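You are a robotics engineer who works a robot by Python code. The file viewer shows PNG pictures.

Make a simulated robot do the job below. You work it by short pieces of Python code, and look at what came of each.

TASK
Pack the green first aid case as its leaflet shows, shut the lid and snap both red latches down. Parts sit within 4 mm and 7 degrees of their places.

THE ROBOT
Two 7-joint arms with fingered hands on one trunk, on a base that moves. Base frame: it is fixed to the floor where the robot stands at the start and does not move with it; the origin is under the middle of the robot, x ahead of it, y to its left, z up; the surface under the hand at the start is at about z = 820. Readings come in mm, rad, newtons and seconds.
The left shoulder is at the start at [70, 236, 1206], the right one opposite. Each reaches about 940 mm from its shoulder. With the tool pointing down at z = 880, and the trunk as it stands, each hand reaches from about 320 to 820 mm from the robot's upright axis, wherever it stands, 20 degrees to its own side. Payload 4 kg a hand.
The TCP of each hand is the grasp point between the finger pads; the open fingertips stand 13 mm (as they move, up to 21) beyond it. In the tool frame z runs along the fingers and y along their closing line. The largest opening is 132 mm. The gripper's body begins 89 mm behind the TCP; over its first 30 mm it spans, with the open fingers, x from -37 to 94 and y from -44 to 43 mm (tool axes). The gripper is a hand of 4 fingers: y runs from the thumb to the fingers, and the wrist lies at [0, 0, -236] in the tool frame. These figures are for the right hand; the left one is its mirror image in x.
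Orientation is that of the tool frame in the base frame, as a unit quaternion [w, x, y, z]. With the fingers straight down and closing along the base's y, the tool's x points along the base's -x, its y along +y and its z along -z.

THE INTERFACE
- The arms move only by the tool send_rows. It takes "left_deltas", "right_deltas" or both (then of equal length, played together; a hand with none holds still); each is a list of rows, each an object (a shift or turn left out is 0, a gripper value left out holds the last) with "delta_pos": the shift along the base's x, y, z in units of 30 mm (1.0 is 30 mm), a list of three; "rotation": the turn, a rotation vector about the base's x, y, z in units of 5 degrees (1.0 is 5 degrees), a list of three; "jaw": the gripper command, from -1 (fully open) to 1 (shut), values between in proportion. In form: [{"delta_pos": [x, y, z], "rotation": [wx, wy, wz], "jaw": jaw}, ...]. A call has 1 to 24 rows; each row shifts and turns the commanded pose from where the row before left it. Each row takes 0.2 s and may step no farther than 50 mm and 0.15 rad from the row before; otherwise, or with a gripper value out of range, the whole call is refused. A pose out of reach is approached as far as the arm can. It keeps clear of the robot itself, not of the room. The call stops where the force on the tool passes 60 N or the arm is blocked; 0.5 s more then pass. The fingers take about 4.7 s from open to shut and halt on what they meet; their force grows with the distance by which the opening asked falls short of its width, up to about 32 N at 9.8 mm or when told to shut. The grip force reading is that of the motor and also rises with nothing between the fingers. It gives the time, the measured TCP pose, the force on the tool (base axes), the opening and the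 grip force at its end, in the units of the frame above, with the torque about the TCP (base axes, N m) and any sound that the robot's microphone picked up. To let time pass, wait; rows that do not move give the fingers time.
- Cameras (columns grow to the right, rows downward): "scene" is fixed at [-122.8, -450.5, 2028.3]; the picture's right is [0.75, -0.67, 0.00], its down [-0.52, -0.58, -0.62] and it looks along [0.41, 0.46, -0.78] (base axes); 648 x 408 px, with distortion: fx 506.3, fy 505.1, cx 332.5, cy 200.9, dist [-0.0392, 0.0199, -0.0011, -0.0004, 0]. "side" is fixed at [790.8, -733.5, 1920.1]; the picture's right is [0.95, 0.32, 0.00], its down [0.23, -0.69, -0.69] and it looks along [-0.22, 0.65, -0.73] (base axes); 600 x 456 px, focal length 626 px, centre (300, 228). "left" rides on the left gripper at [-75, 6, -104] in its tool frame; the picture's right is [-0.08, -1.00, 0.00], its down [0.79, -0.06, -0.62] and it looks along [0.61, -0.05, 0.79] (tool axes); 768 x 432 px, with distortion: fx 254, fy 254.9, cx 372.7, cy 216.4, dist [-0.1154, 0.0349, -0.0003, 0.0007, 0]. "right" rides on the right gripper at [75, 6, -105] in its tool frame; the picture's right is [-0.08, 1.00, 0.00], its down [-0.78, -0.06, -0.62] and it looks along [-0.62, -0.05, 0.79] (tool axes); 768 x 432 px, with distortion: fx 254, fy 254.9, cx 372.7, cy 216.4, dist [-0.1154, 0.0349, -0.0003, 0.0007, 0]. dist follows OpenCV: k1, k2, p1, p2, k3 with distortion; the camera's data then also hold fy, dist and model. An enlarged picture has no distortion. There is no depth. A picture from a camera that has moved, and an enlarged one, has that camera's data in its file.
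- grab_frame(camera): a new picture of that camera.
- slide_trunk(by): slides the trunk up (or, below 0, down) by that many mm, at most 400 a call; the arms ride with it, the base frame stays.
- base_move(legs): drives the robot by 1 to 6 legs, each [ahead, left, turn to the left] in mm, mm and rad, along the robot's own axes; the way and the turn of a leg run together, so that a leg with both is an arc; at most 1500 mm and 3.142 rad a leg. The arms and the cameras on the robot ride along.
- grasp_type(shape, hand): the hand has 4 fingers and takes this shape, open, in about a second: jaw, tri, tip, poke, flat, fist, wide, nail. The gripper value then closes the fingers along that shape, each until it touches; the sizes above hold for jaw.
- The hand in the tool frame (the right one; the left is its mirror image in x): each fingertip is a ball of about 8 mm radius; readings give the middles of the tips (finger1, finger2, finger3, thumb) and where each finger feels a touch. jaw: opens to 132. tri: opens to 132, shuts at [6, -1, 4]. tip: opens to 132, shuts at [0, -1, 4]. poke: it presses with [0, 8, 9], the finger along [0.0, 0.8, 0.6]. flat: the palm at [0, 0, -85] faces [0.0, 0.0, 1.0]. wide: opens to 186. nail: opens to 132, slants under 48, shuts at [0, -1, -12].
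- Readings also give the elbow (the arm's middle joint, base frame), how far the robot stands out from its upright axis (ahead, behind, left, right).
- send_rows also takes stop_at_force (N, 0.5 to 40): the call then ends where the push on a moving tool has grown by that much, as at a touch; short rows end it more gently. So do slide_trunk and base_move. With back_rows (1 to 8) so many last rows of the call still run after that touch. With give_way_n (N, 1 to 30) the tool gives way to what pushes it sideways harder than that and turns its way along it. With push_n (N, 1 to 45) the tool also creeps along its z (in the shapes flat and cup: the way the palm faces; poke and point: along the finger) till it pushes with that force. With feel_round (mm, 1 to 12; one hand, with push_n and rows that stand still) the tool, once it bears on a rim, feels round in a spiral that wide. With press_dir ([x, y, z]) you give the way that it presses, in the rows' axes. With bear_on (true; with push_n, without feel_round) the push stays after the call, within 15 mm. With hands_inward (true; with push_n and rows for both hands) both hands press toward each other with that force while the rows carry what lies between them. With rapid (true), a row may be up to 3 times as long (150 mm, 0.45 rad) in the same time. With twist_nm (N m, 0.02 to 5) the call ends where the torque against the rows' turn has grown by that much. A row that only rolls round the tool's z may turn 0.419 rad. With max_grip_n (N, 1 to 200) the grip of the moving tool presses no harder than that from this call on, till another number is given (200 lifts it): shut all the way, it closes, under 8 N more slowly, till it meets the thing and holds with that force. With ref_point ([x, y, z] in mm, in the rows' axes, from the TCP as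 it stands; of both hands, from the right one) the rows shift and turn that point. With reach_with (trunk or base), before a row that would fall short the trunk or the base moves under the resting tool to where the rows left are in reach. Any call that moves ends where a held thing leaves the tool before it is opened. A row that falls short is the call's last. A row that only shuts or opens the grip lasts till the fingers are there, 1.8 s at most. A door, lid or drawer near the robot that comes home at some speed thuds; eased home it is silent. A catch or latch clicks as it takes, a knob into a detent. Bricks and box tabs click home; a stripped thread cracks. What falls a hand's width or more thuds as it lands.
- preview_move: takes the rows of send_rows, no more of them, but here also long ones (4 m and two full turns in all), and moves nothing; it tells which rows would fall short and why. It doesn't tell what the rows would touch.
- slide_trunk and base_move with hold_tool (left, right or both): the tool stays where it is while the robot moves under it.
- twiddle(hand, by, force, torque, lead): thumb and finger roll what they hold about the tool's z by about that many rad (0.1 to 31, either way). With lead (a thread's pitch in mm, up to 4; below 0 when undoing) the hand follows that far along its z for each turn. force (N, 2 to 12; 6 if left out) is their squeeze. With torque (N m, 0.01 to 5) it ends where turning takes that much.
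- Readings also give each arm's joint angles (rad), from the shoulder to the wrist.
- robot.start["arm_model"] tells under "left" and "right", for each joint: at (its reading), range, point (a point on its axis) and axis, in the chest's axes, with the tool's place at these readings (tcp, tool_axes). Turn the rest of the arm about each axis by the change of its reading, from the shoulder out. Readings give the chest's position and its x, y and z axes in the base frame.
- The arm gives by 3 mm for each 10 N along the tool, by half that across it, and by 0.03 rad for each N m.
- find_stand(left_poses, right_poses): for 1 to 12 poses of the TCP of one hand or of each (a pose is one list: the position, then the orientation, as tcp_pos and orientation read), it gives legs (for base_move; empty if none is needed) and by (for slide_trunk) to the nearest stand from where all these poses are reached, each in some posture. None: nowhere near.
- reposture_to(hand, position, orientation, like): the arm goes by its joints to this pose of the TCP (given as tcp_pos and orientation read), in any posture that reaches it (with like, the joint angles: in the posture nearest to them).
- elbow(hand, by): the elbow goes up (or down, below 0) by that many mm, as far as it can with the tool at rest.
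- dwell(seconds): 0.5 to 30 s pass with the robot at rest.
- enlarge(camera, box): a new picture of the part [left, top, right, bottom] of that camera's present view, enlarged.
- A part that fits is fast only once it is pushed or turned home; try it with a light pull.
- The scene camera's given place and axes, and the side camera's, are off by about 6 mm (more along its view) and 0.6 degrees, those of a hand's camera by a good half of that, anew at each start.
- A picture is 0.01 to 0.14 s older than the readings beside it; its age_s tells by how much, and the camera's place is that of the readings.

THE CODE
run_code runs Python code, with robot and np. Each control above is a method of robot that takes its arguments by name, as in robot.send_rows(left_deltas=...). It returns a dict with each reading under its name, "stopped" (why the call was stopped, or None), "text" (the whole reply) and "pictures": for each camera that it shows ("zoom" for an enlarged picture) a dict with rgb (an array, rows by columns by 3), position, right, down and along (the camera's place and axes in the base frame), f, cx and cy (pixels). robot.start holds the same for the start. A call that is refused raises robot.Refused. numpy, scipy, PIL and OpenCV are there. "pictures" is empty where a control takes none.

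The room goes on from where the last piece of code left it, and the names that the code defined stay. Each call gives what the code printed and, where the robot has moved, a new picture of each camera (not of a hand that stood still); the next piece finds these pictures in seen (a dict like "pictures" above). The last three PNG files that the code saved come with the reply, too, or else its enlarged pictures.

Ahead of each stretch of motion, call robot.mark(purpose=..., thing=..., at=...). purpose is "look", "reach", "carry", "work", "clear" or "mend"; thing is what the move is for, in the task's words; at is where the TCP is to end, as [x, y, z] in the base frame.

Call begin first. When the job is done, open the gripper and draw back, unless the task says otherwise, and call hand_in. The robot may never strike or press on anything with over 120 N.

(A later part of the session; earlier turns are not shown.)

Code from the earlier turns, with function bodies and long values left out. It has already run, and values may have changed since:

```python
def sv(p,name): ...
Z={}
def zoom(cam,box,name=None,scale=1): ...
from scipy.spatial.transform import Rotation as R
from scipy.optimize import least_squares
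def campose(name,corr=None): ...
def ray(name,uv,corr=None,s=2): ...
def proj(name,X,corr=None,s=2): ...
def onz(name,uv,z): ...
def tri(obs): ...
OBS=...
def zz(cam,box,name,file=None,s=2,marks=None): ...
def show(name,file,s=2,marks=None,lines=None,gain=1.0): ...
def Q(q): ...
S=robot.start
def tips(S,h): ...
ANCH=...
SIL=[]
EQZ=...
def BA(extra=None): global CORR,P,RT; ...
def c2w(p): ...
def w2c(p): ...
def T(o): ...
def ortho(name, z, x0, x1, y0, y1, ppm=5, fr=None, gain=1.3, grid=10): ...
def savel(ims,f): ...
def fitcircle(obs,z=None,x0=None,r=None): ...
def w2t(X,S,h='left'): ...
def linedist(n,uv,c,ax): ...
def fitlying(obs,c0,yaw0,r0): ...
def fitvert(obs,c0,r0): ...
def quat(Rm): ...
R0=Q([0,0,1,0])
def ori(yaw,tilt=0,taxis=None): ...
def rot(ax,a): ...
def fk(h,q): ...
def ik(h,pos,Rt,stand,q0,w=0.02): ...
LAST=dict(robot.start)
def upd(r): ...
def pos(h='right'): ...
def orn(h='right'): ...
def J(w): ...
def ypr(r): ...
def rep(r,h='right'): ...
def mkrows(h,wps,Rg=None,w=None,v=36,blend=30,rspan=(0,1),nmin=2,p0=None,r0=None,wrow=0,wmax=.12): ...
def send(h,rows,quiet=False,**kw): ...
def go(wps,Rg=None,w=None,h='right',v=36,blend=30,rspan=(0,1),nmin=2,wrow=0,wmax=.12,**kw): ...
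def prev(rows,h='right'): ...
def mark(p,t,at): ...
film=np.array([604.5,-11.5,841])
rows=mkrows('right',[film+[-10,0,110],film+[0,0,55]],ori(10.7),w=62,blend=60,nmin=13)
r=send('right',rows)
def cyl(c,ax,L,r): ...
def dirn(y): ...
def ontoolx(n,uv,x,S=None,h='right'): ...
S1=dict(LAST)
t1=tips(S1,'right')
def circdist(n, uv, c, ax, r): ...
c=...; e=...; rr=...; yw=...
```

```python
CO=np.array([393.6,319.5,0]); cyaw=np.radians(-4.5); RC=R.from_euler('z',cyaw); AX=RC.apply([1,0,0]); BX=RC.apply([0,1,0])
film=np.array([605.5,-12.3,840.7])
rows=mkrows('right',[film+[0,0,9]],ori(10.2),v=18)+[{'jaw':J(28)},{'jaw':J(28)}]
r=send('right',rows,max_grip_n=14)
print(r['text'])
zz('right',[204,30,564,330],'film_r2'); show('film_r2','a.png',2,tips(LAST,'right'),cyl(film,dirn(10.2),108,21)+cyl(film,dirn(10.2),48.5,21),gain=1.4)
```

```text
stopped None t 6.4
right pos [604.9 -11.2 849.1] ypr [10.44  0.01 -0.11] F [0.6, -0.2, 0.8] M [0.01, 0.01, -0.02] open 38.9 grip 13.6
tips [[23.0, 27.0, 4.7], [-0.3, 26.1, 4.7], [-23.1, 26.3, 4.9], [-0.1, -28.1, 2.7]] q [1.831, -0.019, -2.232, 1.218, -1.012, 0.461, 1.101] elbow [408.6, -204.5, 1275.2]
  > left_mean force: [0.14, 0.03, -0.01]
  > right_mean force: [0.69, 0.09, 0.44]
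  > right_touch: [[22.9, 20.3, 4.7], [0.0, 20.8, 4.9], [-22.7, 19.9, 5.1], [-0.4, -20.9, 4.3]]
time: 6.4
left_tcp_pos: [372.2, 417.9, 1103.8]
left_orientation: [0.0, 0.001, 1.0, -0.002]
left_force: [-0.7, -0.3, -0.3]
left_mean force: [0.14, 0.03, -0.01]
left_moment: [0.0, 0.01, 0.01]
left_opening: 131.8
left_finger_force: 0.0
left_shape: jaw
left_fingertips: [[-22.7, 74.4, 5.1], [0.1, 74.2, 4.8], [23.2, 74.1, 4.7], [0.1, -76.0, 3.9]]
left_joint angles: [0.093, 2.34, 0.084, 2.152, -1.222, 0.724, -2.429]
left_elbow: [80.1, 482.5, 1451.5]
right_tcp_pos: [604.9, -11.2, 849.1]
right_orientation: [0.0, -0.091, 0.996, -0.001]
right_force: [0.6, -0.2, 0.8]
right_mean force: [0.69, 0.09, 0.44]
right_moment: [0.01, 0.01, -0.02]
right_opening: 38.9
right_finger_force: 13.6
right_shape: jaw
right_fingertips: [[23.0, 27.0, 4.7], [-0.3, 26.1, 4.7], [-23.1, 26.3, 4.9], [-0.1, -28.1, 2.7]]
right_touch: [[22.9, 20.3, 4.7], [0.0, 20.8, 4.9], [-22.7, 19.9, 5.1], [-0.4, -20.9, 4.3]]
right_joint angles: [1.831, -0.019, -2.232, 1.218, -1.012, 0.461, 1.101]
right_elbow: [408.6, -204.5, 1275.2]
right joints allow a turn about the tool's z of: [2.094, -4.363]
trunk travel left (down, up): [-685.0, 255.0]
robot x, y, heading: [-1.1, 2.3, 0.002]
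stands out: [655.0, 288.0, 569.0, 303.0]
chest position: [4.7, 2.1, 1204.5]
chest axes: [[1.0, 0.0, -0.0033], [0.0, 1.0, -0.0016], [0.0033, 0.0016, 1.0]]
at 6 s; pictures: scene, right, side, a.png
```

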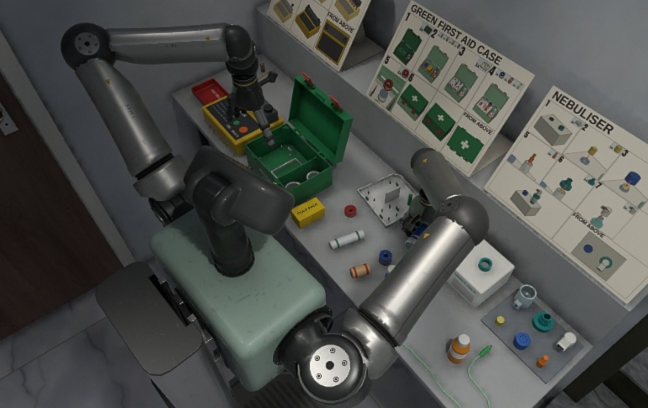

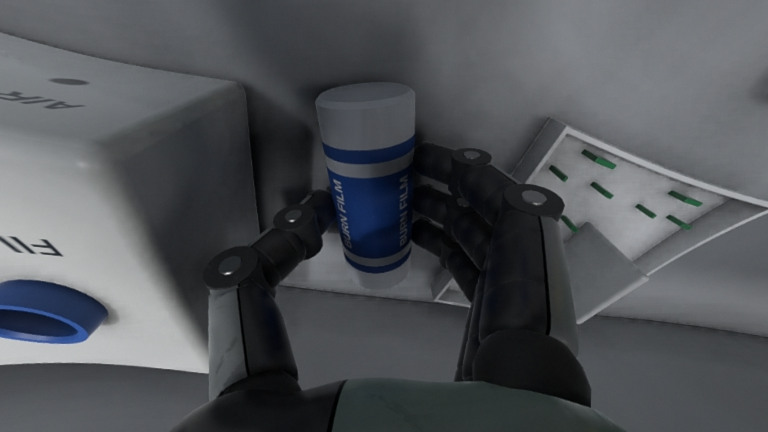

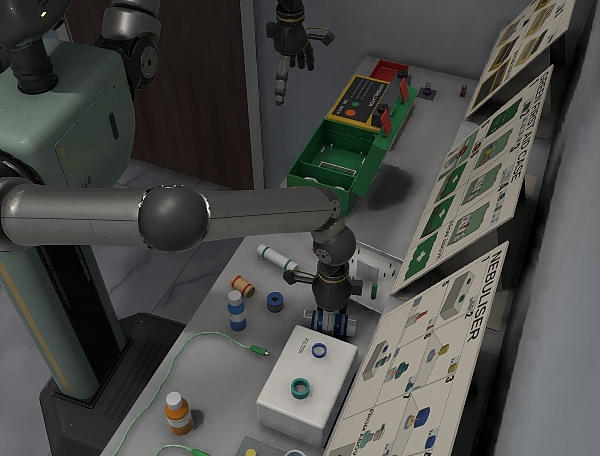

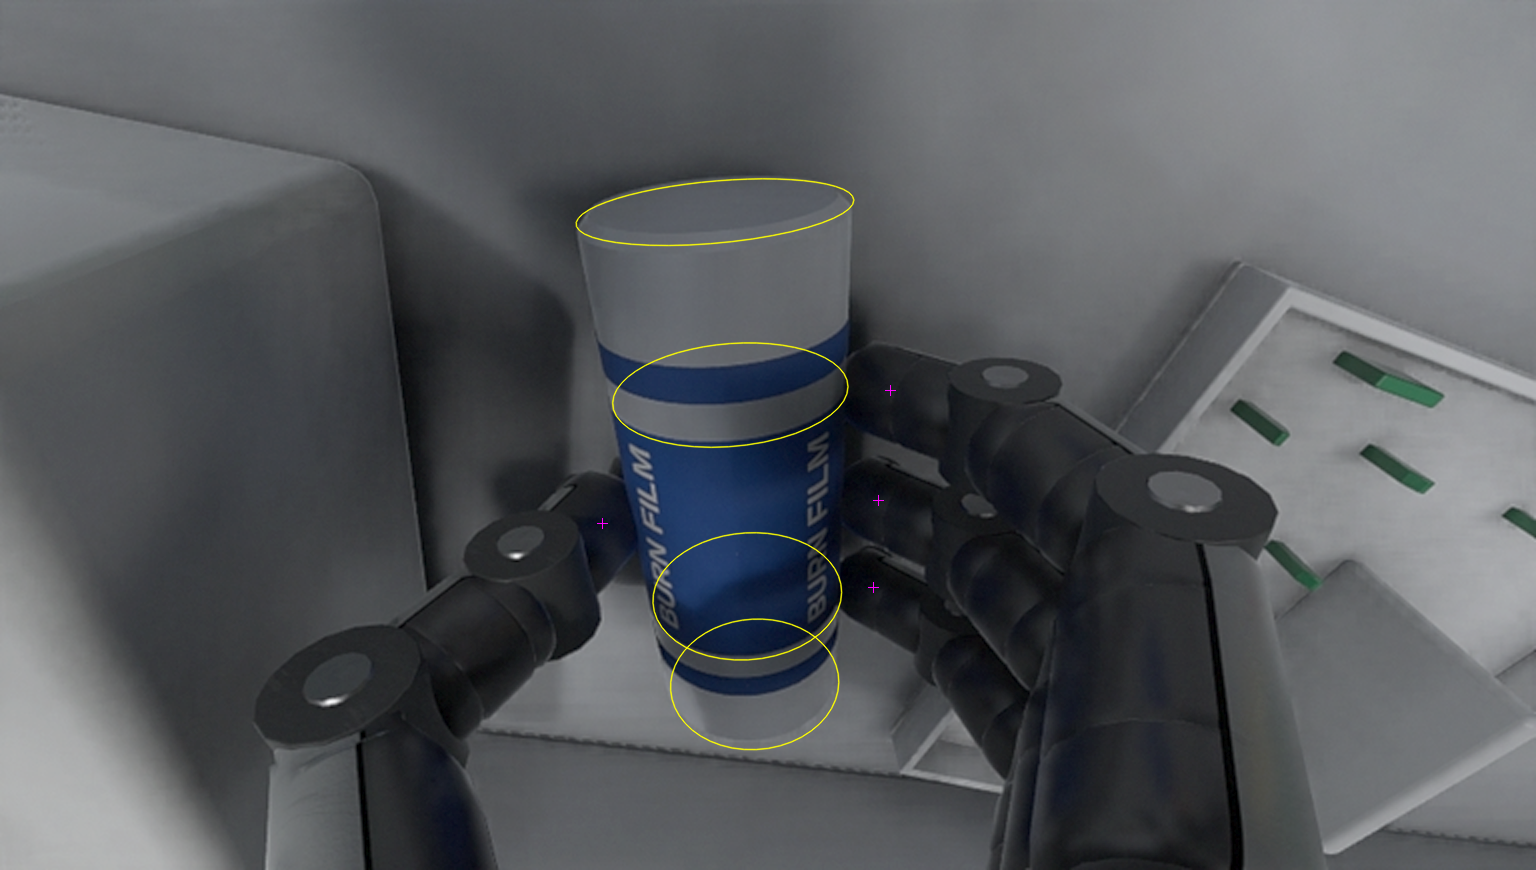

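```python
S2=dict(LAST)
print('thumb',ontoolx('film_r2',(520,541),10.9),ontoolx('film_r2',(337,678),11.6))
print('finger',ontoolx('film_r2',(1005,376),31.7),ontoolx('film_r2',(1185,490),33))
print('radii', ontoolx('film_r2',(465,555),10),ontoolx('film_r2',(254,708),10.7),ontoolx('film_r2',(1062,383),31),ontoolx('film_r2',(1278,512),32))
c,yw,rr,e=fitlying({'film_r2':[(580,245),(600,352),(618,430),(657,640),(853,220),(849,330),(846,420),(838,630)]},[605.5,-12,842],10.2,21); print(c,yw,rr,e)
def fitlyr(obs,c0,yaw0,r):
    def f(x):
        ax=np.array([np.cos(x[2]),np.sin(x[2]),x[3]]);ax/=np.linalg.norm(ax); n=np.array([-np.sin(np.radians(yaw0)),np.cos(np.radians(yaw0)),0]); c=np.array(c0)+n*x[0]+[0,0,x[1]]
        f.c=c
        return [linedist(n,uv,c,ax)-r for n,l in obs.items() for uv in l]+[x[3]*10]
    s=least_squares(f,[0,0,np.radians(yaw0),0]); f(s.x); return f.c,np.degrees(s.x[2:]),np.abs(s.fun).max()
c,yw,e=fitlyr({'film_r2':[(580,245),(600,352),(618,430),(657,640),(853,220),(849,330),(846,420),(838,630)]},film,10.2,21); print(c,yw,e,w2t(c,LAST,'right'))
print(w2t(onz('film_r2',(712,441),c[2]+21),LAST,'right'),w2t(onz('film_r2',(742,655),c[2]+21),LAST,'right'))
for k in ['cFL','cFR','cBR','pFL','pFR','pBL','pBR','fFL','fBL','lidR0','lidR1','lidR0t']: print(k,w2c(P[k]))
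print('floor',*T({'case_side':(571,324),'case_left':(322,131)}),*T({'case_side':(805,391),'case_scene':(587,325)}),*T({'case_side':(504,275),'case_left':(285,256)}))
print('ledge L front outer',*T({'case_side':(515,145),'case_left':(196,263)}))
print('ledge L front inner',*T({'case_side':(511,154),'case_left':(214,264)}))
for o in [{'case_side':(517,296),'case_left':(363,211)},{'case_side':(492,333),'case_left':(440,224)},{'case_side':(836,384),'case_scene':(638,293)},{'case_side':(816,422),'case_scene':(672,325)}]: print(T(o)[1])
```

```text
thumb [ 10.9  -36.67 -16.23] [ 11.6  -53.87 -44.94]
finger [ 31.7   40.25 -11.47] [ 33.    48.46 -44.7 ]
radii [ 10.   -45.71 -17.9 ] [ 10.7  -63.65 -48.51] [ 31.    47.79 -13.64] [ 32.    56.27 -48.22]
[605.5   -7.51 953.88] 10.199999957486618 1.77683174748037e-13 2.069916578159404e-14
[605.54 -12.55 840.85] [9.85 0.15] 0.28988367315181307 [-0.39 -1.42  8.26]
[ 25.06  -3.54 -12.73] [-23.13  -2.33 -12.75]
cFL [ -0.12 239.87 908.23]
cFR [ -0.01  -0.07 908.18]
cBR [158.92   0.54 908.13]
pFL [ 33.16 216.29 848.67]
pFR [ 33.   167.99 848.6 ]
pBL [117.15 216.22 848.65]
pBR [116.92 167.69 848.58]
fFL [ 31.6  152.12 838.82]
fBL [126.86 151.96 838.86]
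lidR0 [165.48   0.4  913.63]
lidR1 [ 203.32    3.   1066.2 ]
lidR0t [197.16   0.76 905.58]
floor [443.41 534.21 825.03] [ 32.81 217.96 825.03] [0.3, 0.3] [527.92 525.98 825.43] [117.71 216.38 825.43] [0.3, 0.3] [414.44 548.61 827.61] [  2.8  230.04 827.61] [0.1, 0.1]
ledge L front outer [415.11 554.96 878.99] [  2.97 236.43 878.99] [0.1, 0.1]
ledge L front inner [415.13 550.67 878.37] [  3.32 232.14 878.37] [0.0, 0.0]
[ 18.03 202.96 843.85]
[ 17.95 181.97 843.84]
[132.14 202.41 844.29]
[132.55 181.57 844.59]
at 6 s; pictures: none, as the robot has not moved
```

```python
def boxd(p,b):
    dx=np.maximum(np.maximum(b[0]-p[:,0],p[:,0]-b[1]),0); dz=np.maximum(np.maximum(b[2]-p[:,1],p[:,1]-b[3]),0); return np.hypot(dx,dz)
obst={'ledge':(40,60,800,878.7),'wall':(44.4,60,800,908.2),'frame':(-43,-40,800,838.8),'floor':(-200,60,800,823.5)}
def chain(pts,rs):
    o=[];r=[]
    for i in range(len(pts)-1):
        for t in np.linspace(0,1,12): o.append(np.array(pts[i])*(1-t)+np.array(pts[i+1])*t); r.append(rs[i]*(1-t)+rs[i+1]*t)
    return np.array(o),np.array(r)
def clear(side,t,dz,op):
    th,r1=chain([(-26.7-op,5.5),(-35.3-.55*op,25+.3*op),(-52.5-.15*op,54+.4*op),(-30,100)],[9.2,9.7,11,12])
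    fi,r2=chain([(27.8+op,3.5),(41.7+.75*op,20.5+.45*op),(49.9+.4*op,54+.4*op),(32,100)],[8.1,8.7,9.8,11])
    p=np.vstack([th,fi]); r=np.concatenate([r1,r2]); p[:,0]*=side; a=np.radians(t)
    w=np.stack([p[:,0]*np.cos(a)-p[:,1]*np.sin(a),844.5+dz+p[:,0]*np.sin(a)+p[:,1]*np.cos(a)],1)
    return {k:round(float((boxd(w,b)-r).min()),1) for k,b in obst.items()}
for side in (1,-1):
    for t in (18,21,24,27,30):
        print('fingers at wall' if side==1 else 'thumb at wall',t,clear(side,t,1,0),clear(side,t,3,4))
```

```text
fingers at wall 18 {'ledge': -2.0, 'wall': 2.4, 'frame': 2.7, 'floor': 9.8} {'ledge': -3.4, 'wall': 0.1, 'frame': 0.7, 'floor': 10.5}
fingers at wall 21 {'ledge': -0.2, 'wall': 4.1, 'frame': 1.5, 'floor': 8.4} {'ledge': -1.2, 'wall': 2.0, 'frame': -0.2, 'floor': 8.9}
fingers at wall 24 {'ledge': 1.8, 'wall': 5.9, 'frame': 0.2, 'floor': 7.0} {'ledge': 0.9, 'wall': 3.9, 'frame': -1.3, 'floor': 7.3}
fingers at wall 27 {'ledge': 4.1, 'wall': 7.9, 'frame': -1.2, 'floor': 5.6} {'ledge': 2.9, 'wall': 6.0, 'frame': -2.5, 'floor': 5.8}
fingers at wall 30 {'ledge': 6.2, 'wall': 9.8, 'frame': -2.6, 'floor': 4.2} {'ledge': 4.8, 'wall': 8.1, 'frame': -3.7, 'floor': 4.2}
thumb at wall 18 {'ledge': 4.4, 'wall': 1.1, 'frame': -0.4, 'floor': 8.6} {'ledge': 2.9, 'wall': 1.6, 'frame': -1.2, 'floor': 9.4}
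thumb at wall 21 {'ledge': 6.5, 'wall': 4.8, 'frame': -2.0, 'floor': 7.2} {'ledge': 4.1, 'wall': 5.3, 'frame': -2.6, 'floor': 7.8}
thumb at wall 24 {'ledge': 8.3, 'wall': 8.4, 'frame': -3.7, 'floor': 5.8} {'ledge': 5.0, 'wall': 8.7, 'frame': -4.2, 'floor': 6.2}
thumb at wall 27 {'ledge': 9.5, 'wall': 12.0, 'frame': -5.5, 'floor': 4.4} {'ledge': 5.9, 'wall': 10.3, 'frame': -5.8, 'floor': 4.6}
thumb at wall 30 {'ledge': 10.4, 'wall': 14.8, 'frame': -7.1, 'floor': 3.0} {'ledge': 7.0, 'wall': 11.4, 'frame': -7.2, 'floor': 3.0}
at 6 s; pictures: none, as the robot has not moved
```

```python
qr=np.array(LAST['right_joint angles'])
tests={'orange':([409,-304,920],ori(0)),'orangeUp':([409,-304,1030],ori(0)),'tray':(c2w([79,156,920]),ori(-4.5)),'trayUp':(c2w([79,156,990]),ori(-4.5)),'pack':([417,264,855],ori(82)),'white':(c2w([79,197,900]),ori(-4.5,10,AX)),'tan':([395,24,840],ori(-24))}
import itertools
for st in [(10,350,.15,1206),(10,340,.08,1206),(0,330,0,1206),(0,300,.1,1206),(0,280,.15,1206),(0,250,.25,1206),(-30,300,.15,1206),(0,300,.1,1280)]:
    out=[]
    for k,(p,Rr) in tests.items():
        q,e,m,el=ik('right',p,Rr,st,[2.1,.8,-2.2,1.5,-1.2,.4,.5]); out.append(f'{k} e{e:.0f} m{m:.2f} q1={q[0]:.1f}')
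    print(st,' | '.join(out))
```

```text
(10, 350, 0.15, 1206) orange e0 m0.46 q1=0.1 | orangeUp e0 m0.29 q1=0.1 | tray e0 m0.37 q1=2.0 | trayUp e0 m0.38 q1=2.2 | pack e0 m0.27 q1=1.9 | white e0 m0.42 q1=1.8 | tan e0 m0.05 q1=1.6
(10, 340, 0.08, 1206) orange e0 m0.47 q1=-0.1 | orangeUp e115 m0.00 q1=2.4 | tray e0 m0.28 q1=2.0 | trayUp e0 m0.29 q1=2.1 | pack e0 m0.34 q1=1.9 | white e0 m0.34 q1=1.8 | tan e0 m0.12 q1=1.8
(0, 330, 0, 1206) orange e12 m0.00 q1=2.4 | orangeUp e73 m0.00 q1=2.5 | tray e0 m0.14 q1=2.0 | trayUp e0 m0.15 q1=2.1 | pack e0 m0.39 q1=1.9 | white e0 m0.20 q1=1.8 | tan e0 m0.20 q1=1.8
(0, 300, 0.1, 1206) orange e0 m0.46 q1=-0.0 | orangeUp e123 m0.00 q1=2.5 | tray e0 m0.18 q1=2.0 | trayUp e0 m0.19 q1=2.1 | pack e0 m0.38 q1=1.9 | white e0 m0.25 q1=1.8 | tan e0 m0.17 q1=1.8
(0, 280, 0.15, 1206) orange e0 m0.45 q1=0.1 | orangeUp e0 m0.27 q1=0.2 | tray e0 m0.19 q1=2.0 | trayUp e0 m0.19 q1=2.1 | pack e0 m0.38 q1=1.9 | white e0 m0.26 q1=1.8 | tan e0 m0.16 q1=1.8
(0, 250, 0.25, 1206) orange e0 m0.40 q1=0.4 | orangeUp e0 m0.23 q1=0.4 | tray e0 m0.24 q1=1.9 | trayUp e0 m0.24 q1=2.1 | pack e0 m0.38 q1=1.9 | white e0 m0.30 q1=1.8 | tan e0 m0.08 q1=1.8
(-30, 300, 0.15, 1206) orange e0 m0.47 q1=-0.1 | orangeUp e121 m0.00 q1=2.5 | tray e0 m0.23 q1=1.9 | trayUp e0 m0.23 q1=2.1 | pack e0 m0.37 q1=1.9 | white e0 m0.30 q1=1.8 | tan e0 m0.15 q1=1.8
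(0, 300, 0.1, 1280) orange e0 m0.37 q1=0.0 | orangeUp e0 m0.40 q1=-0.0 | tray e0 m0.18 q1=1.8 | trayUp e0 m0.18 q1=1.9 | pack e0 m0.37 q1=1.7 | white e0 m0.24 q1=1.6 | tan e0 m0.25 q1=1.5
at 6 s; pictures: none, as the robot has not moved
```

```python
import copy
AM=copy.deepcopy(robot.start['arm_model']); AM['right']['range'][1][1]=1.5
tests['trayPick']=([645,140,860],ori(-11)); tests['film']=(c2w([75,190,850]),ori(-4.5,24,AX)); tests['packPut']=(c2w([79,124,860]),ori(85))
for st in [(10,340,.08,1290),(10,340,.08,1350),(0,320,.1,1320),(0,320,.1,1360),(0,350,0.03,1330),(0,290,.15,1340),(20,330,.08,1340)]:
    out=[]
    for k,(p,Rr) in tests.items():
        q,e,m,el=ik('right',p,Rr,st,[1.7,.8,-2.0,1.5,-1.2,.1,.5]); out.append(f'{k} e{e:.0f} m{m:.2f}')
    print(st,' | '.join(out))
```

```text
(10, 340, 0.08, 1290) orange e5 m0.00 | orangeUp e65 m0.00 | tray e0 m0.27 | trayUp e0 m0.28 | pack e0 m0.37 | white e0 m0.33 | tan e0 m0.25 | trayPick e0 m0.32 | film e0 m0.52 | packPut e0 m0.34
(10, 340, 0.08, 1350) orange e3 m0.00 | orangeUp e26 m0.00 | tray e0 m0.26 | trayUp e0 m0.27 | pack e0 m0.37 | white e0 m0.32 | tan e0 m0.30 | trayPick e0 m0.35 | film e0 m0.53 | packPut e0 m0.34
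(0, 320, 0.1, 1320) orange e5 m0.00 | orangeUp e49 m0.00 | tray e0 m0.23 | trayUp e0 m0.24 | pack e0 m0.37 | white e0 m0.29 | tan e0 m0.31 | trayPick e0 m0.33 | film e0 m0.52 | packPut e0 m0.31
(0, 320, 0.1, 1360) orange e3 m0.00 | orangeUp e24 m0.00 | tray e0 m0.22 | trayUp e0 m0.23 | pack e0 m0.37 | white e0 m0.28 | tan e0 m0.34 | trayPick e0 m0.35 | film e0 m0.53 | packPut e0 m0.30
(0, 350, 0.03, 1330) orange e0 m0.02 | orangeUp e13 m0.00 | tray e0 m0.22 | trayUp e0 m0.23 | pack e0 m0.37 | white e0 m0.28 | tan e0 m0.34 | trayPick e0 m0.33 | film e0 m0.52 | packPut e0 m0.30
(0, 290, 0.15, 1340) orange e9 m0.00 | orangeUp e57 m0.00 | tray e0 m0.20 | trayUp e0 m0.21 | pack e0 m0.37 | white e0 m0.27 | tan e0 m0.34 | trayPick e0 m0.34 | film e0 m0.52 | packPut e0 m0.28
(20, 330, 0.08, 1340) orange e5 m0.00 | orangeUp e41 m0.00 | tray e0 m0.24 | trayUp e0 m0.25 | pack e0 m0.37 | white e0 m0.30 | tan e0 m0.30 | trayPick e0 m0.34 | film e0 m0.53 | packPut e0 m0.31
at 6 s; pictures: none, as the robot has not moved
```

```python
film_t=np.array([0.9,-1.4,8.2])
Rf=ori(-4.5,24,AX)
tgt=c2w([75.1,192.05,844.5+2])-Rf.apply(film_t)
mark('carry','burn film',tgt)
p=pos()
rows=mkrows('right',[p+[-10,5,120],[480,60,1000]],Rf,blend=70,rspan=(.3,1))
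prev(rows)
r=send('right',rows)
if not r['stopped']:
    r=upd(robot.base_move(legs=[[0,350,0]])); rep(r); print(LAST['robot x, y, heading'],LAST['left_tcp_pos'],LAST['stands out'])
```

```text
10 every row is in reach
right fingertips at the last pose, as now bent (base frame): [[460.0, 88.0, 1006.0], [483.0, 87.0, 1006.0], [505.0, 84.0, 1006.0], [479.0, 36.0, 985.0]]
stopped None t 8.7
right pos [ 480.5   61.4 1000.8] ypr [-4.56  0.03 24.04] F [-0.2, 0.2, -1.2] M [-0.01, -0.05, 0.03] open 38.8 grip 14.0
tips [[23.0, 27.0, 4.7], [-0.3, 26.1, 4.7], [-23.1, 26.3, 4.9], [-0.1, -28.1, 2.7]] q [1.962, 0.391, -1.799, 1.904, -0.939, 0.281, 1.714] elbow [381.5, -339.5, 1325.8]
  > right_touch: [[22.2, 21.2, 4.7], [0.7, 20.8, 4.9], [-22.7, 20.9, 4.8], [0.4, -21.4, 3.5]]
stopped None t 11.5
right pos [481.1 409.4 999.7] ypr [-4.65  0.17 24.03] F [-0.7, -0.1, -1.3] M [-0.05, 0.01, -0.01] open 38.8 grip 13.9
tips [[23.0, 27.0, 4.7], [-0.3, 26.1, 4.7], [-23.1, 26.3, 4.9], [-0.1, -28.1, 2.7]] q [1.962, 0.389, -1.799, 1.904, -0.939, 0.283, 1.712] elbow [381.4, 8.8, 1324.5]
  > right_touch: [[22.8, 21.6, 5.4], [0.1, 21.5, 4.9], [-22.9, 19.4, 4.5], [-0.1, -20.2, 4.6]]
[1.1, 350.5, -0.003] [374.4, 765.5, 1102.8] [518.0, 288.0, 570.0, 403.0]
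at 12 s; pictures: scene, right, left, side
```

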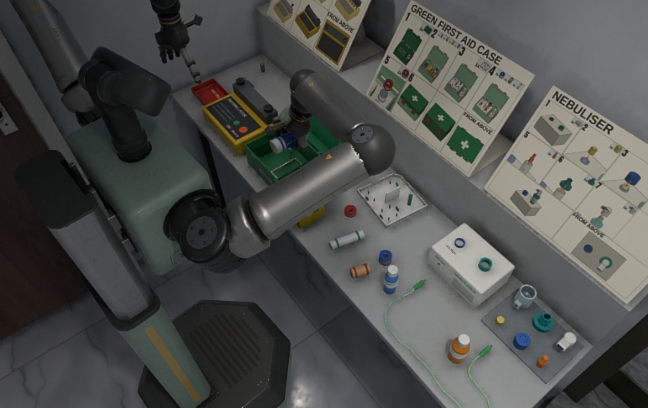

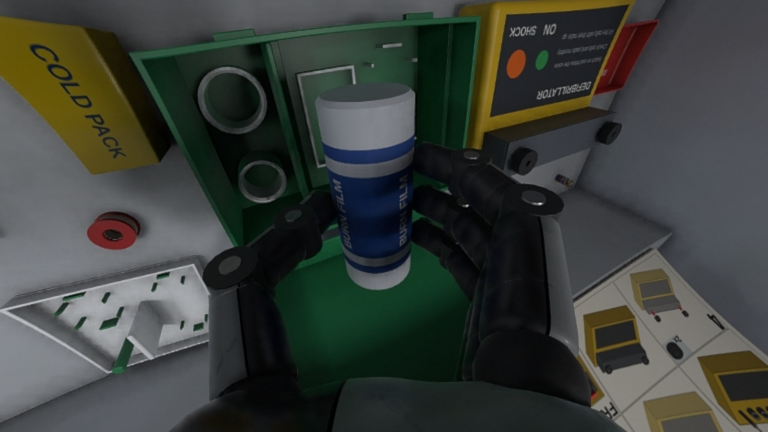

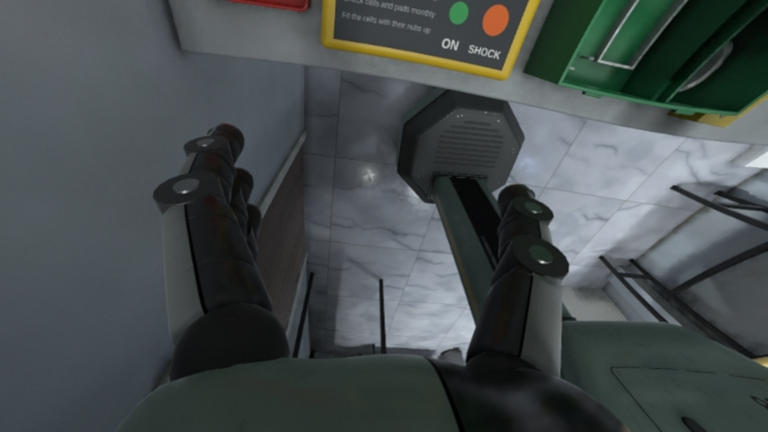

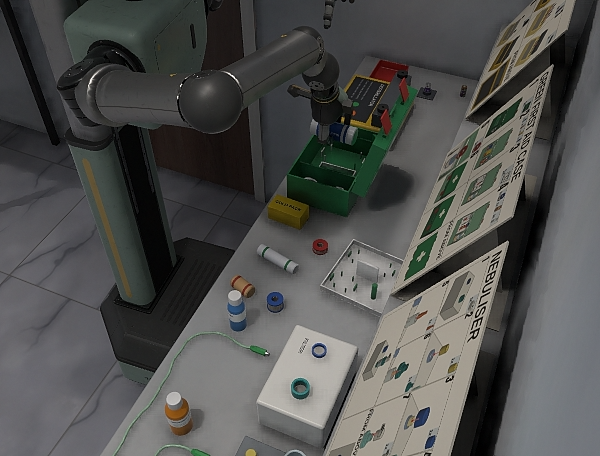

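```python
def circ(c,r): 
    t=np.linspace(0,2*np.pi,49); return np.array(c)+np.stack([r*np.cos(t),r*np.sin(t),0*t],1)
def rect(a0,a1,b0,b1,z,fr=None): return (fr or c2w)([[a0,b0,z],[a1,b0,z],[a1,b1,z],[a0,b1,z],[a0,b0,z]])
def caselines(): return [rect(0,158.7,0,240,908.2),rect(31.6,126.9,96,152,838.8),circ(c2w([41.4,38.5,857.6]),26),circ(c2w([116.8,38,857.6]),23.1)]
def t2w(p,h='right'): return pos(h)+orn(h).apply(p)
S3=dict(LAST)
zz('right',[110,0,500,250],'case_r1'); show('case_r1','a.png',2,[P[k] for k in['pFL','pFR','red','kBL','kBR']],caselines()+cyl(t2w(film_t),orn().apply([1,0,0]),48.3,21)+cyl(t2w(film_t),orn().apply([1,0,0]),104,21),gain=1.7)
zz('side',[280,100,380,190],'film_s'); show('film_s','b.png',2,list(tips(LAST,'right')),cyl(t2w(film_t),orn().apply([1,0,0]),48.3,21)+cyl(t2w(film_t),orn().apply([1,0,0]),104,21),gain=1.5)
zz('scene',[240,110,348,185],'film_c'); show('film_c','c.png',2,list(tips(LAST,'right')),cyl(t2w(film_t),orn().apply([1,0,0]),48.3,21)+cyl(t2w(film_t),orn().apply([1,0,0]),104,21),gain=1.5)
```

```text
at 12 s; pictures: a.png, b.png, c.png
```

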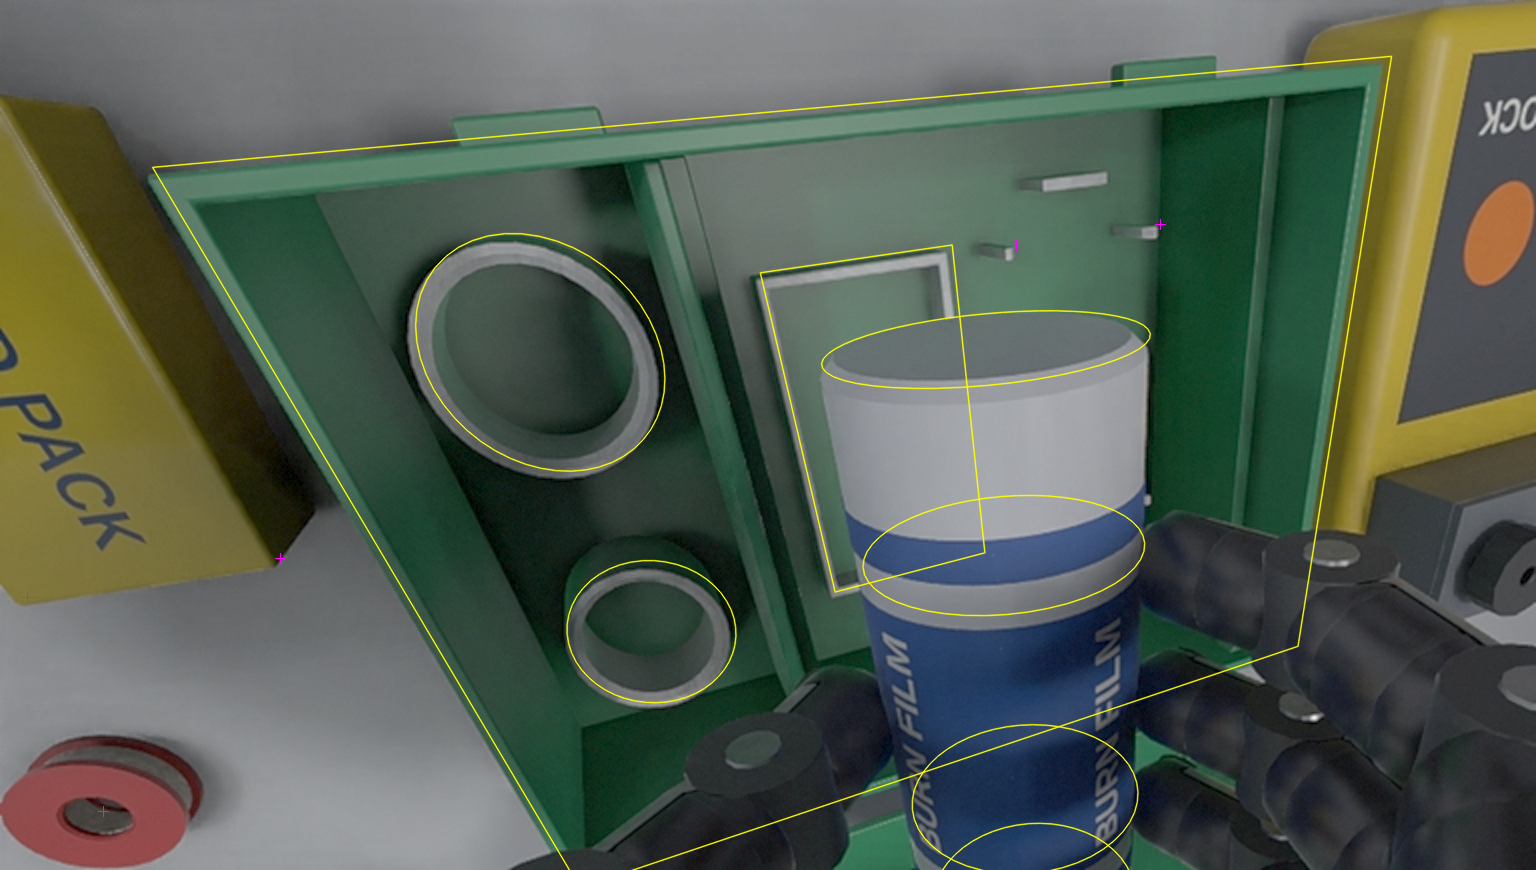

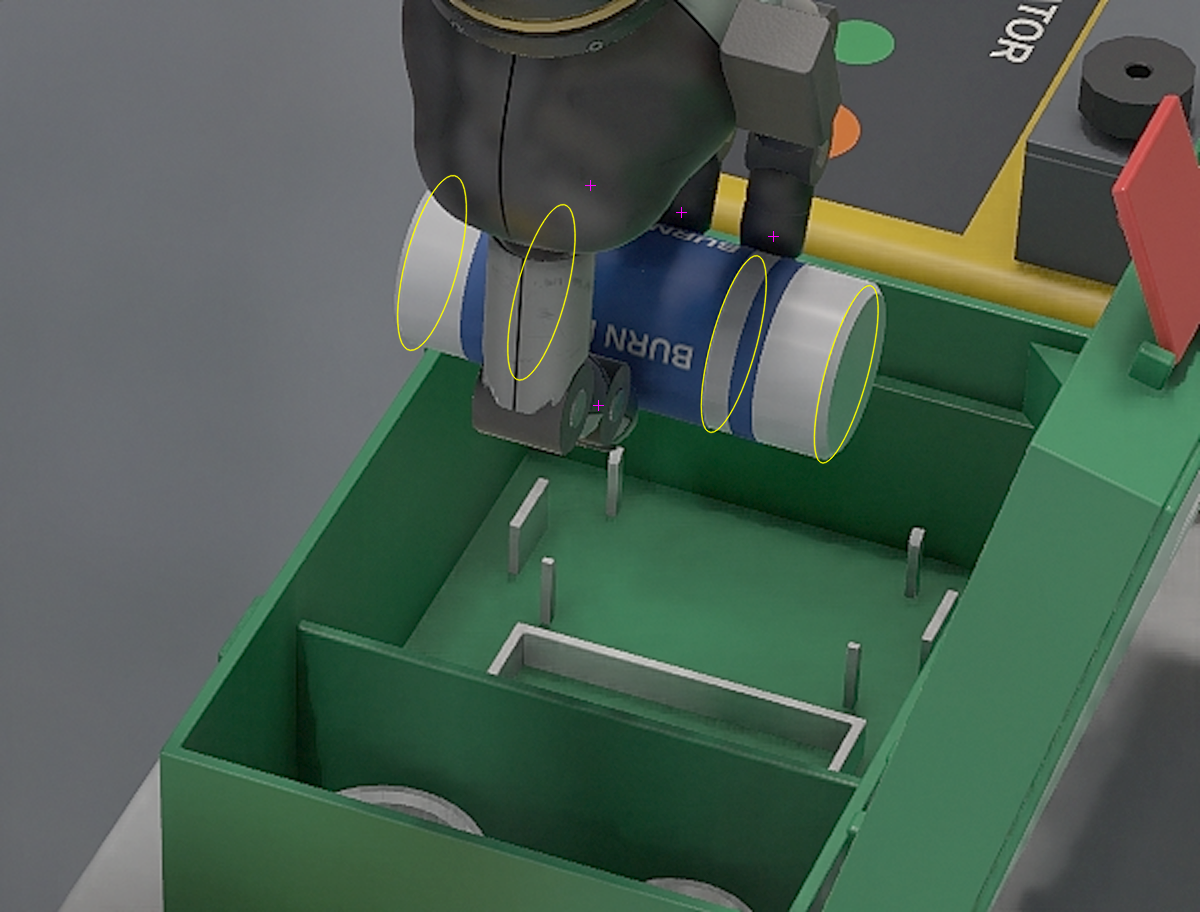

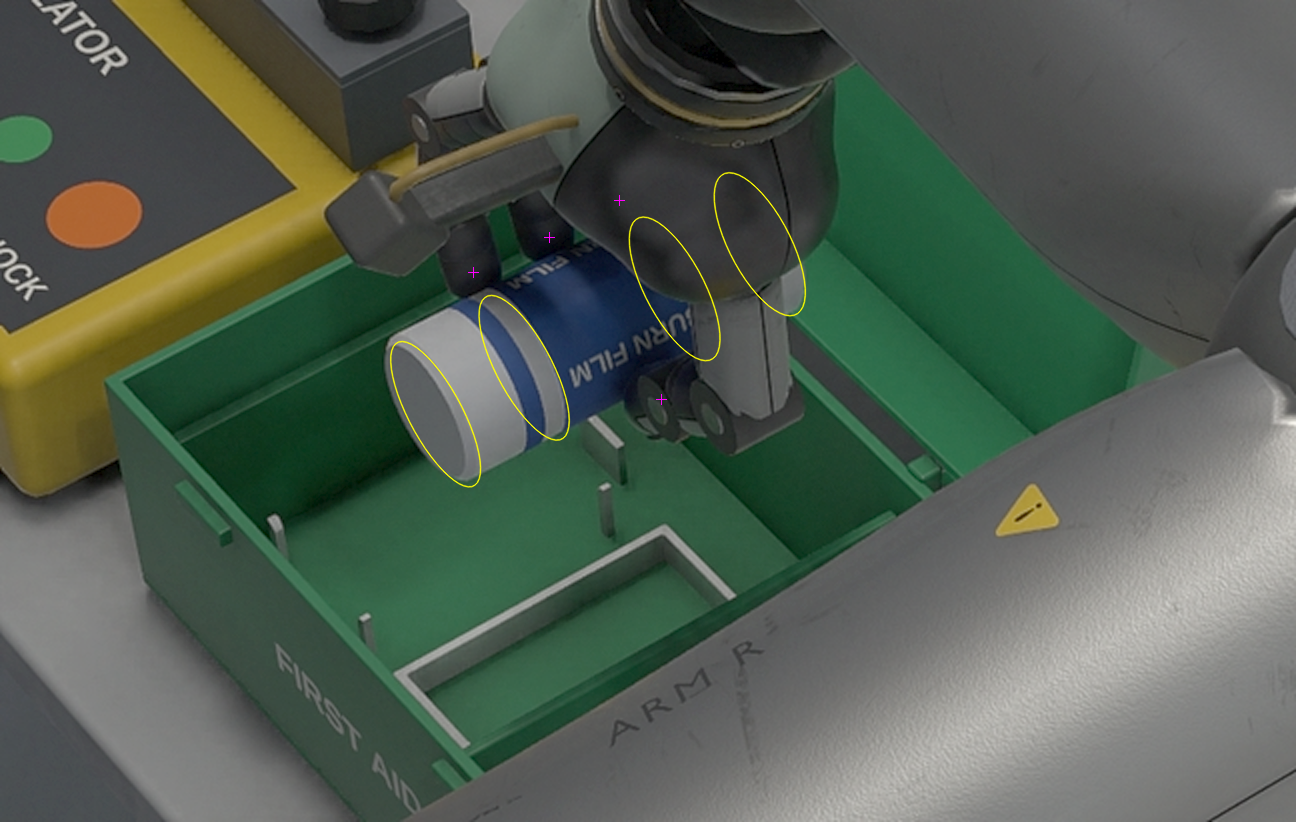

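```python
P['fFR']=c2w([31.6,96,838.8])
def loc(obs,names=None,h='right',extra=[],sp=.8,sr=.003):
    # obs: list of (picture, uv, point); finds the error of the present hand reading; corrects the pictures
    p0=pos(h)
    rs=[(ray(n,uv),P[k] if isinstance(k,str) else np.array(k)) for n,uv,k in obs]
    ex=[(ray(n,uv),np.array(X)) for n,uv,X in extra]
    def f(x):
        dR=R.from_rotvec(x[3:]); r=list(x[:3]/sp)+list(x[3:]/sr)
        for (o,d),X in rs:
            o2=p0+x[:3]+dR.apply(o-p0); d2=dR.apply(d); e=X-o2; r+=list((e-d2*(e@d2))/.5)
        for (o,d),X in ex:
            e=p0+x[:3]+dR.apply(X-p0)-o; r+=list((e-d*(e@d))/.6)
        return r
    s=least_squares(f,np.zeros(6)); x=s.x; dR=R.from_rotvec(x[3:])
    print('hand error',x[:3],np.degrees(x[3:]),'res',np.linalg.norm(s.fun[6:].reshape(-1,3),axis=1)*.5)
    for n in (names if names is not None else set(o[0] for o in obs)):
        z=Z[n]=dict(Z[n]); z['position']=p0+x[:3]+dR.apply(np.array(z['position'])-p0)
        for a in('right','down','along'): z[a]=dR.apply(np.array(z[a]))
    return x
o=[('case_r1',uv,k) for k,uv in {'cFR':(148,181),'cFL':(1382,63),'pFR':(1010,253),'pFL':(1154,232),'fFL':(948,252),'fFR':(756,281),'kBL':(274,567),'kBR':(20,605),'red':(97,816)}.items()]
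x=loc(o,names=[])
Xe,e=tri({'film_c':(430,415),'case_r1':(982,349)}); print(w2t(Xe,LAST,'right'),e)
for nm,oo in {'tm':{'film_c':(711,420),'film_r2':None},}.items(): pass
def fitcyl(obs,c0,ax0,r,bands=[]):
    ax0=np.array(ax0); n0=np.cross([0,0,1],ax0); n0/=np.linalg.norm(n0)
    def g(x):
        ax=ax0+n0*x[3]+np.array([0,0,x[4]]); return np.array(c0)+x[:3],ax/np.linalg.norm(ax)
    def f(x):
        c,ax=g(x)
        return [linedist(n,uv,c,ax)-r for n,l in obs.items() for uv in l]+[circdist(n,uv,c+ax*s,ax,r) for n,uv,s in bands]+list(x[:3]*.02)
    s=least_squares(f,np.zeros(5)+1e-3,diff_step=None); print('res',np.abs(s.fun).max()); return g(s.x)
c,ax=fitcyl({'film_s':[(650,411),(810,455),(430,349),(800,263),(860,280),(700,232)],'film_c':[(410,324),(570,248),(480,471),(610,413)]},t2w(film_t),AX,21,[('film_s',(702,380),24.15),('film_c',(545,345),-24.15)])
print(w2t(c,LAST,'right'),np.degrees(np.arctan2(ax[1],ax[0])),np.degrees(ax[2]))
c,ax=fitcyl({'case_r1':[(825,400),(846,515),(863,590),(912,850),(1147,370),(1145,490),(1141,580),(1135,820)]},t2w(film_t),AX,21,[('case_r1',(970,629),-24.15)])
print(w2t(c,LAST,'right'),np.degrees(np.arctan2(ax[1],ax[0])),np.degrees(ax[2]))
```

```text
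hand error [-1.09  1.41  0.1 ] [0.15 0.11 0.07] res [0.34 0.36 0.27 0.16 0.28 0.37 0.44 0.24 0.5 ]
[53.2  -1.36  8.26] [1.0, 1.0]
res 1.215594096499455
[-2.97 -1.29  5.95] -11.343007687010916 4.813942648859522
res 0.1717597442620331
[-0.98 -1.99  6.16] -5.6462652795039965 1.1912392723080953
at 12 s; pictures: none, as the robot has not moved
```

```python
film_t=np.array([-0.2,-1.4,7.2]); herr=np.array([-.7,1.0,0])
tgt=c2w([75.1,192.05,844.5])-Rf.apply(film_t)-herr
rows=mkrows('right',[tgt+[0,-4,125],tgt+[0,-0.5,27]],Rf,blend=55,v=28)
prev(rows)
r=send('right',rows)
zz('right',[150,0,560,260],'case_r2'); show('case_r2','a.png',2,[P[k] for k in['pFL','pFR','pBL','pBR']],caselines()+cyl(t2w(film_t),orn().apply([1,0,0]),48.3,21)+cyl(t2w(film_t),orn().apply([1,0,0]),104,21),gain=1.7)
zz('side',[285,110,385,186],'film_s'); show('film_s','b.png',2,list(tips(LAST,'right')),cyl(t2w(film_t),orn().apply([1,0,0]),48.3,21)+cyl(t2w(film_t),orn().apply([1,0,0]),104,21),gain=1.5)
print(w2c(t2w(film_t)))
```

```text
10 every row is in reach
right fingertips at the last pose, as now bent (base frame): [[463.0, 529.0, 885.0], [486.0, 527.0, 885.0], [509.0, 524.0, 885.0], [482.0, 476.0, 864.0]]
stopped None t 14.0
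right pos [484.6 501.3 878.2] ypr [-4.68  0.06 24.03] F [0.7, 0.2, -1.3] M [0.02, -0.02, 0.03] open 38.8 grip 13.8
tips [[23.0, 27.0, 4.7], [-0.3, 26.1, 4.7], [-23.1, 26.3, 4.9], [-0.1, -28.1, 2.7]] q [1.735, 0.098, -1.901, 1.66, -0.82, 0.096, 1.684] elbow [415.2, 105.8, 1247.4]
  > right_touch: [[22.8, 20.2, 5.5], [-0.3, 20.7, 4.8], [-22.3, 19.4, 5.4], [-0.2, -21.2, 4.2]]
[ 76.65 190.03 871.05]
at 14 s; pictures: scene, right, side, a.png, b.png
```

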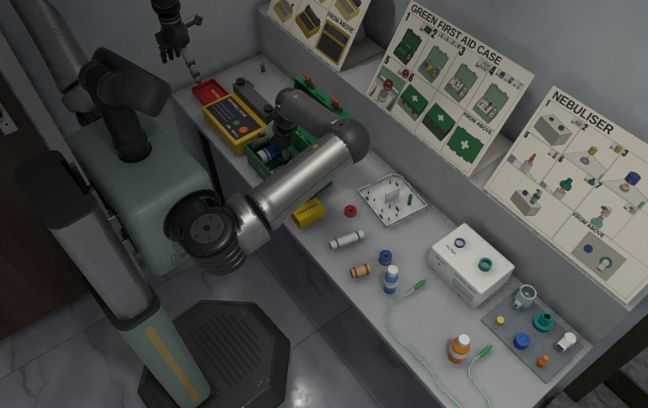

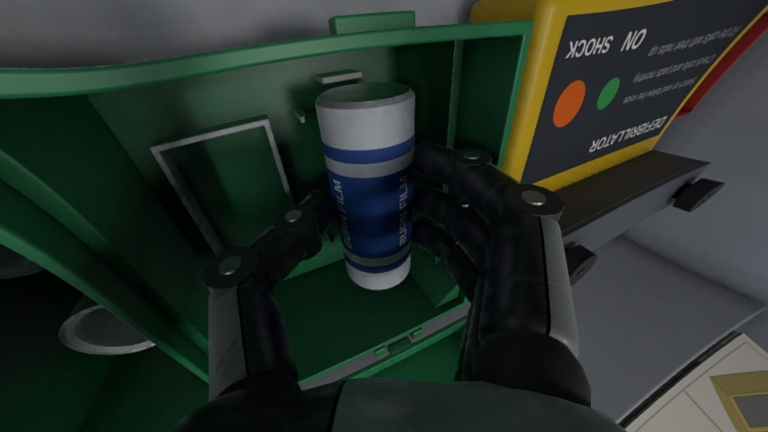

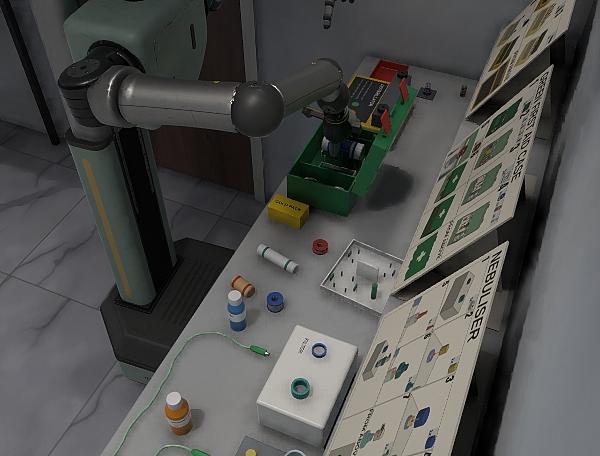

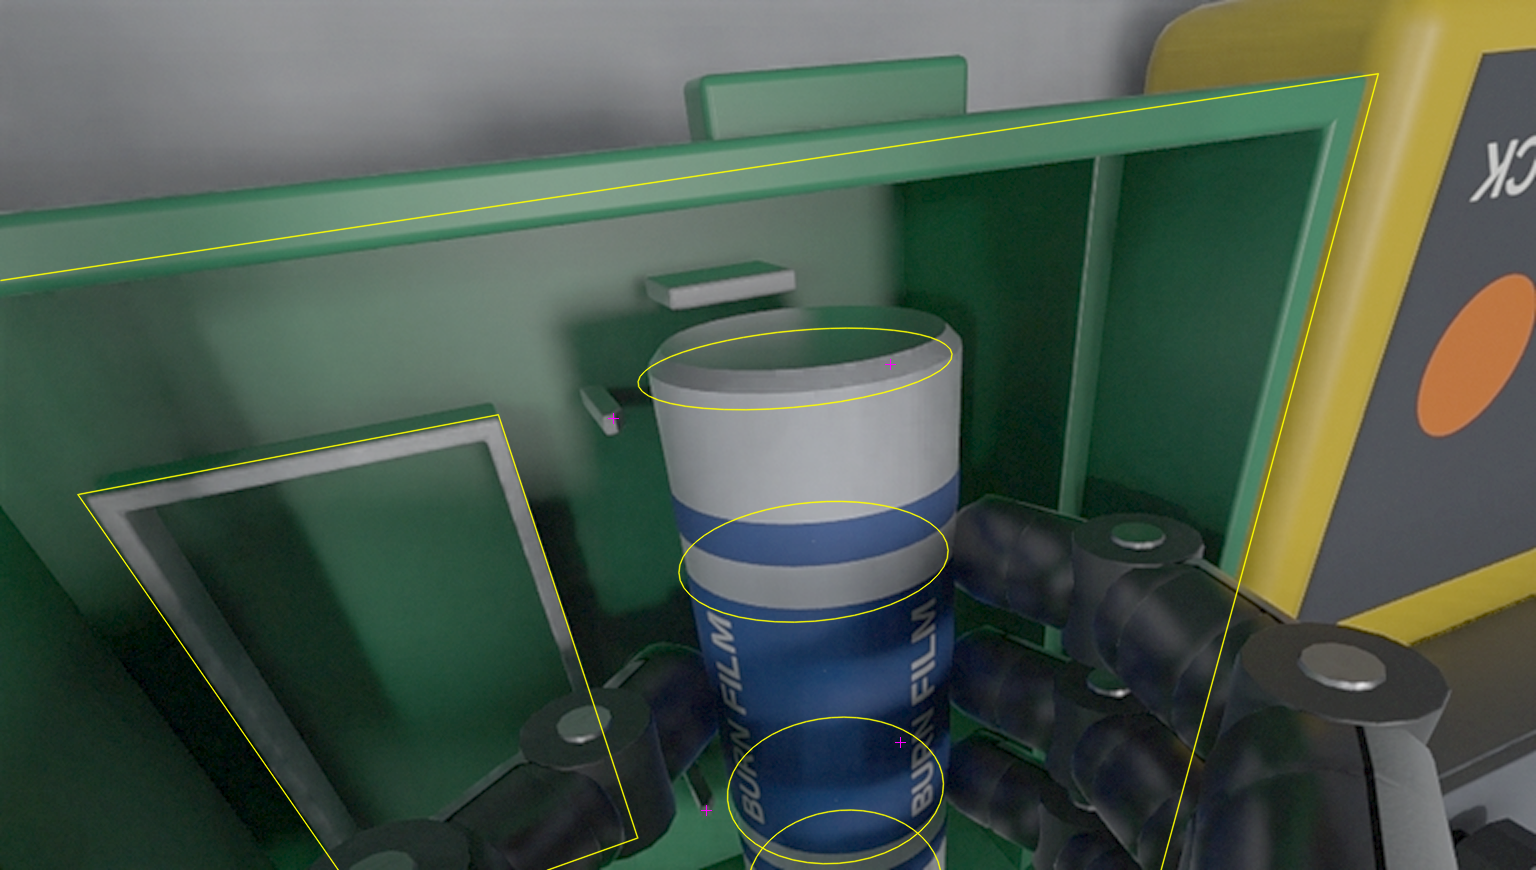

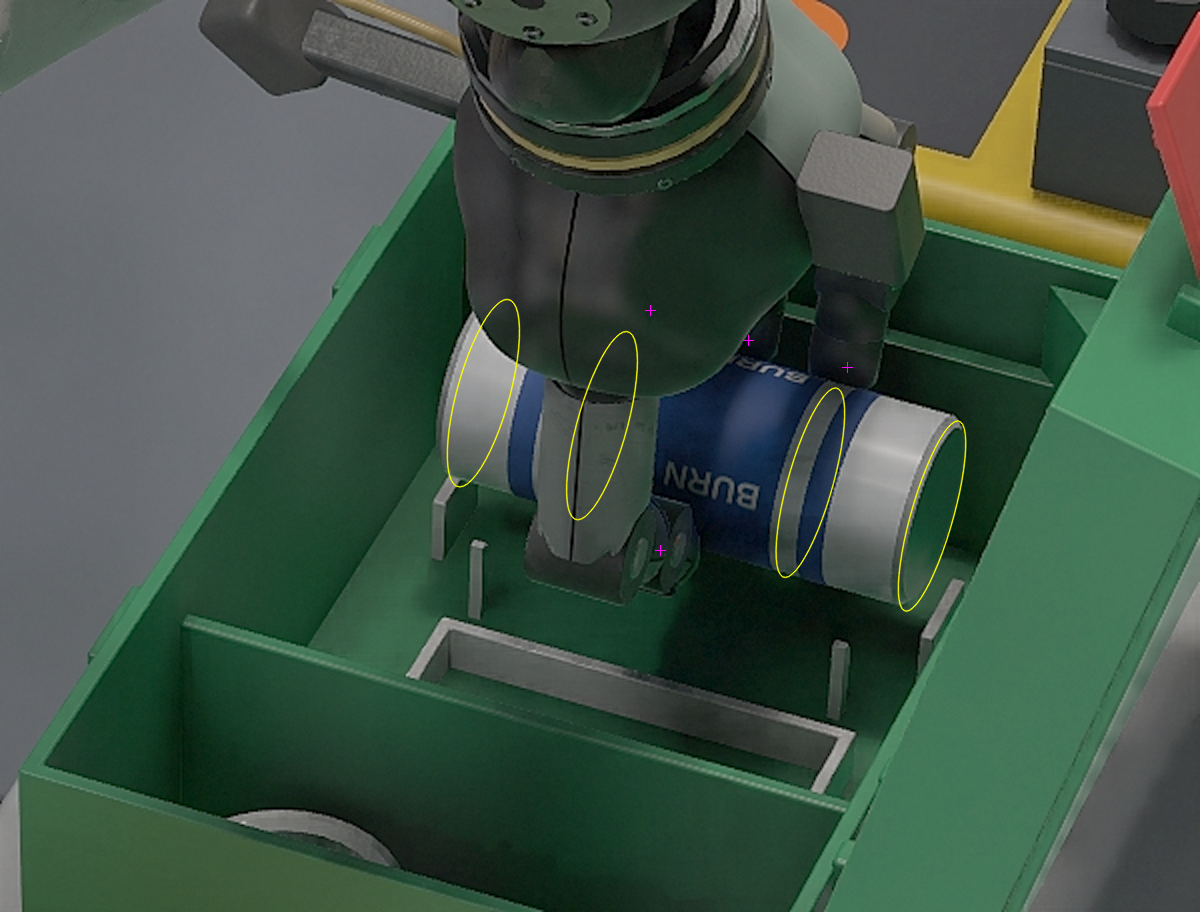

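```python
g=robot.grab_frame(camera='right'); print(g.keys(),g['text'])
for n,Sx in [('parts_right',S),('film_r1',S1),('film_r2',S2),('case_r1',S3),('case_r2',LAST)]:
    Rt=Q(Sx['right_orientation']).inv()
    print(n,w2t(Z[n]['position'],Sx,'right'),np.round(Rt.apply(Z[n]['right'])*100,2),np.round(Rt.apply(Z[n]['along'])*100,2))
print(g['pictures']['right']['position'],Z['case_r2']['position'],seen['right']['position'],r['pictures'].keys())
if 'right' in r['pictures']: print(r['pictures']['right']['position'])
print(robot.start['pictures']['right']['position'])
```

```text
dict_keys(['stopped', 'text', 'taken', 'pictures']) taken
parts_right [  76.71    5.89 -105.26] [-7.76 99.7  -0.17] [-61.58  -4.65  78.66]
film_r1 [  74.81    5.59 -104.1 ] [-7.71 99.7  -0.22] [-61.5   -4.58  78.72]
film_r2 [  75.95    4.33 -104.  ] [-7.87 99.69 -0.24] [-61.5   -4.67  78.71]
case_r1 [  74.84    3.98 -105.61] [-7.81 99.69 -0.12] [-61.51  -4.74  78.7 ]
case_r2 [  76.39    5.55 -104.63] [-7.63 99.7  -0.24] [-61.36  -4.51  78.84]
[405.5 470.1 976.1] [405.5 470.1 976.1] [405.5 470.1 976.1] dict_keys([])
[ 334.5    5.4 1212. ]
at 14 s; pictures: none, as the robot has not moved
```

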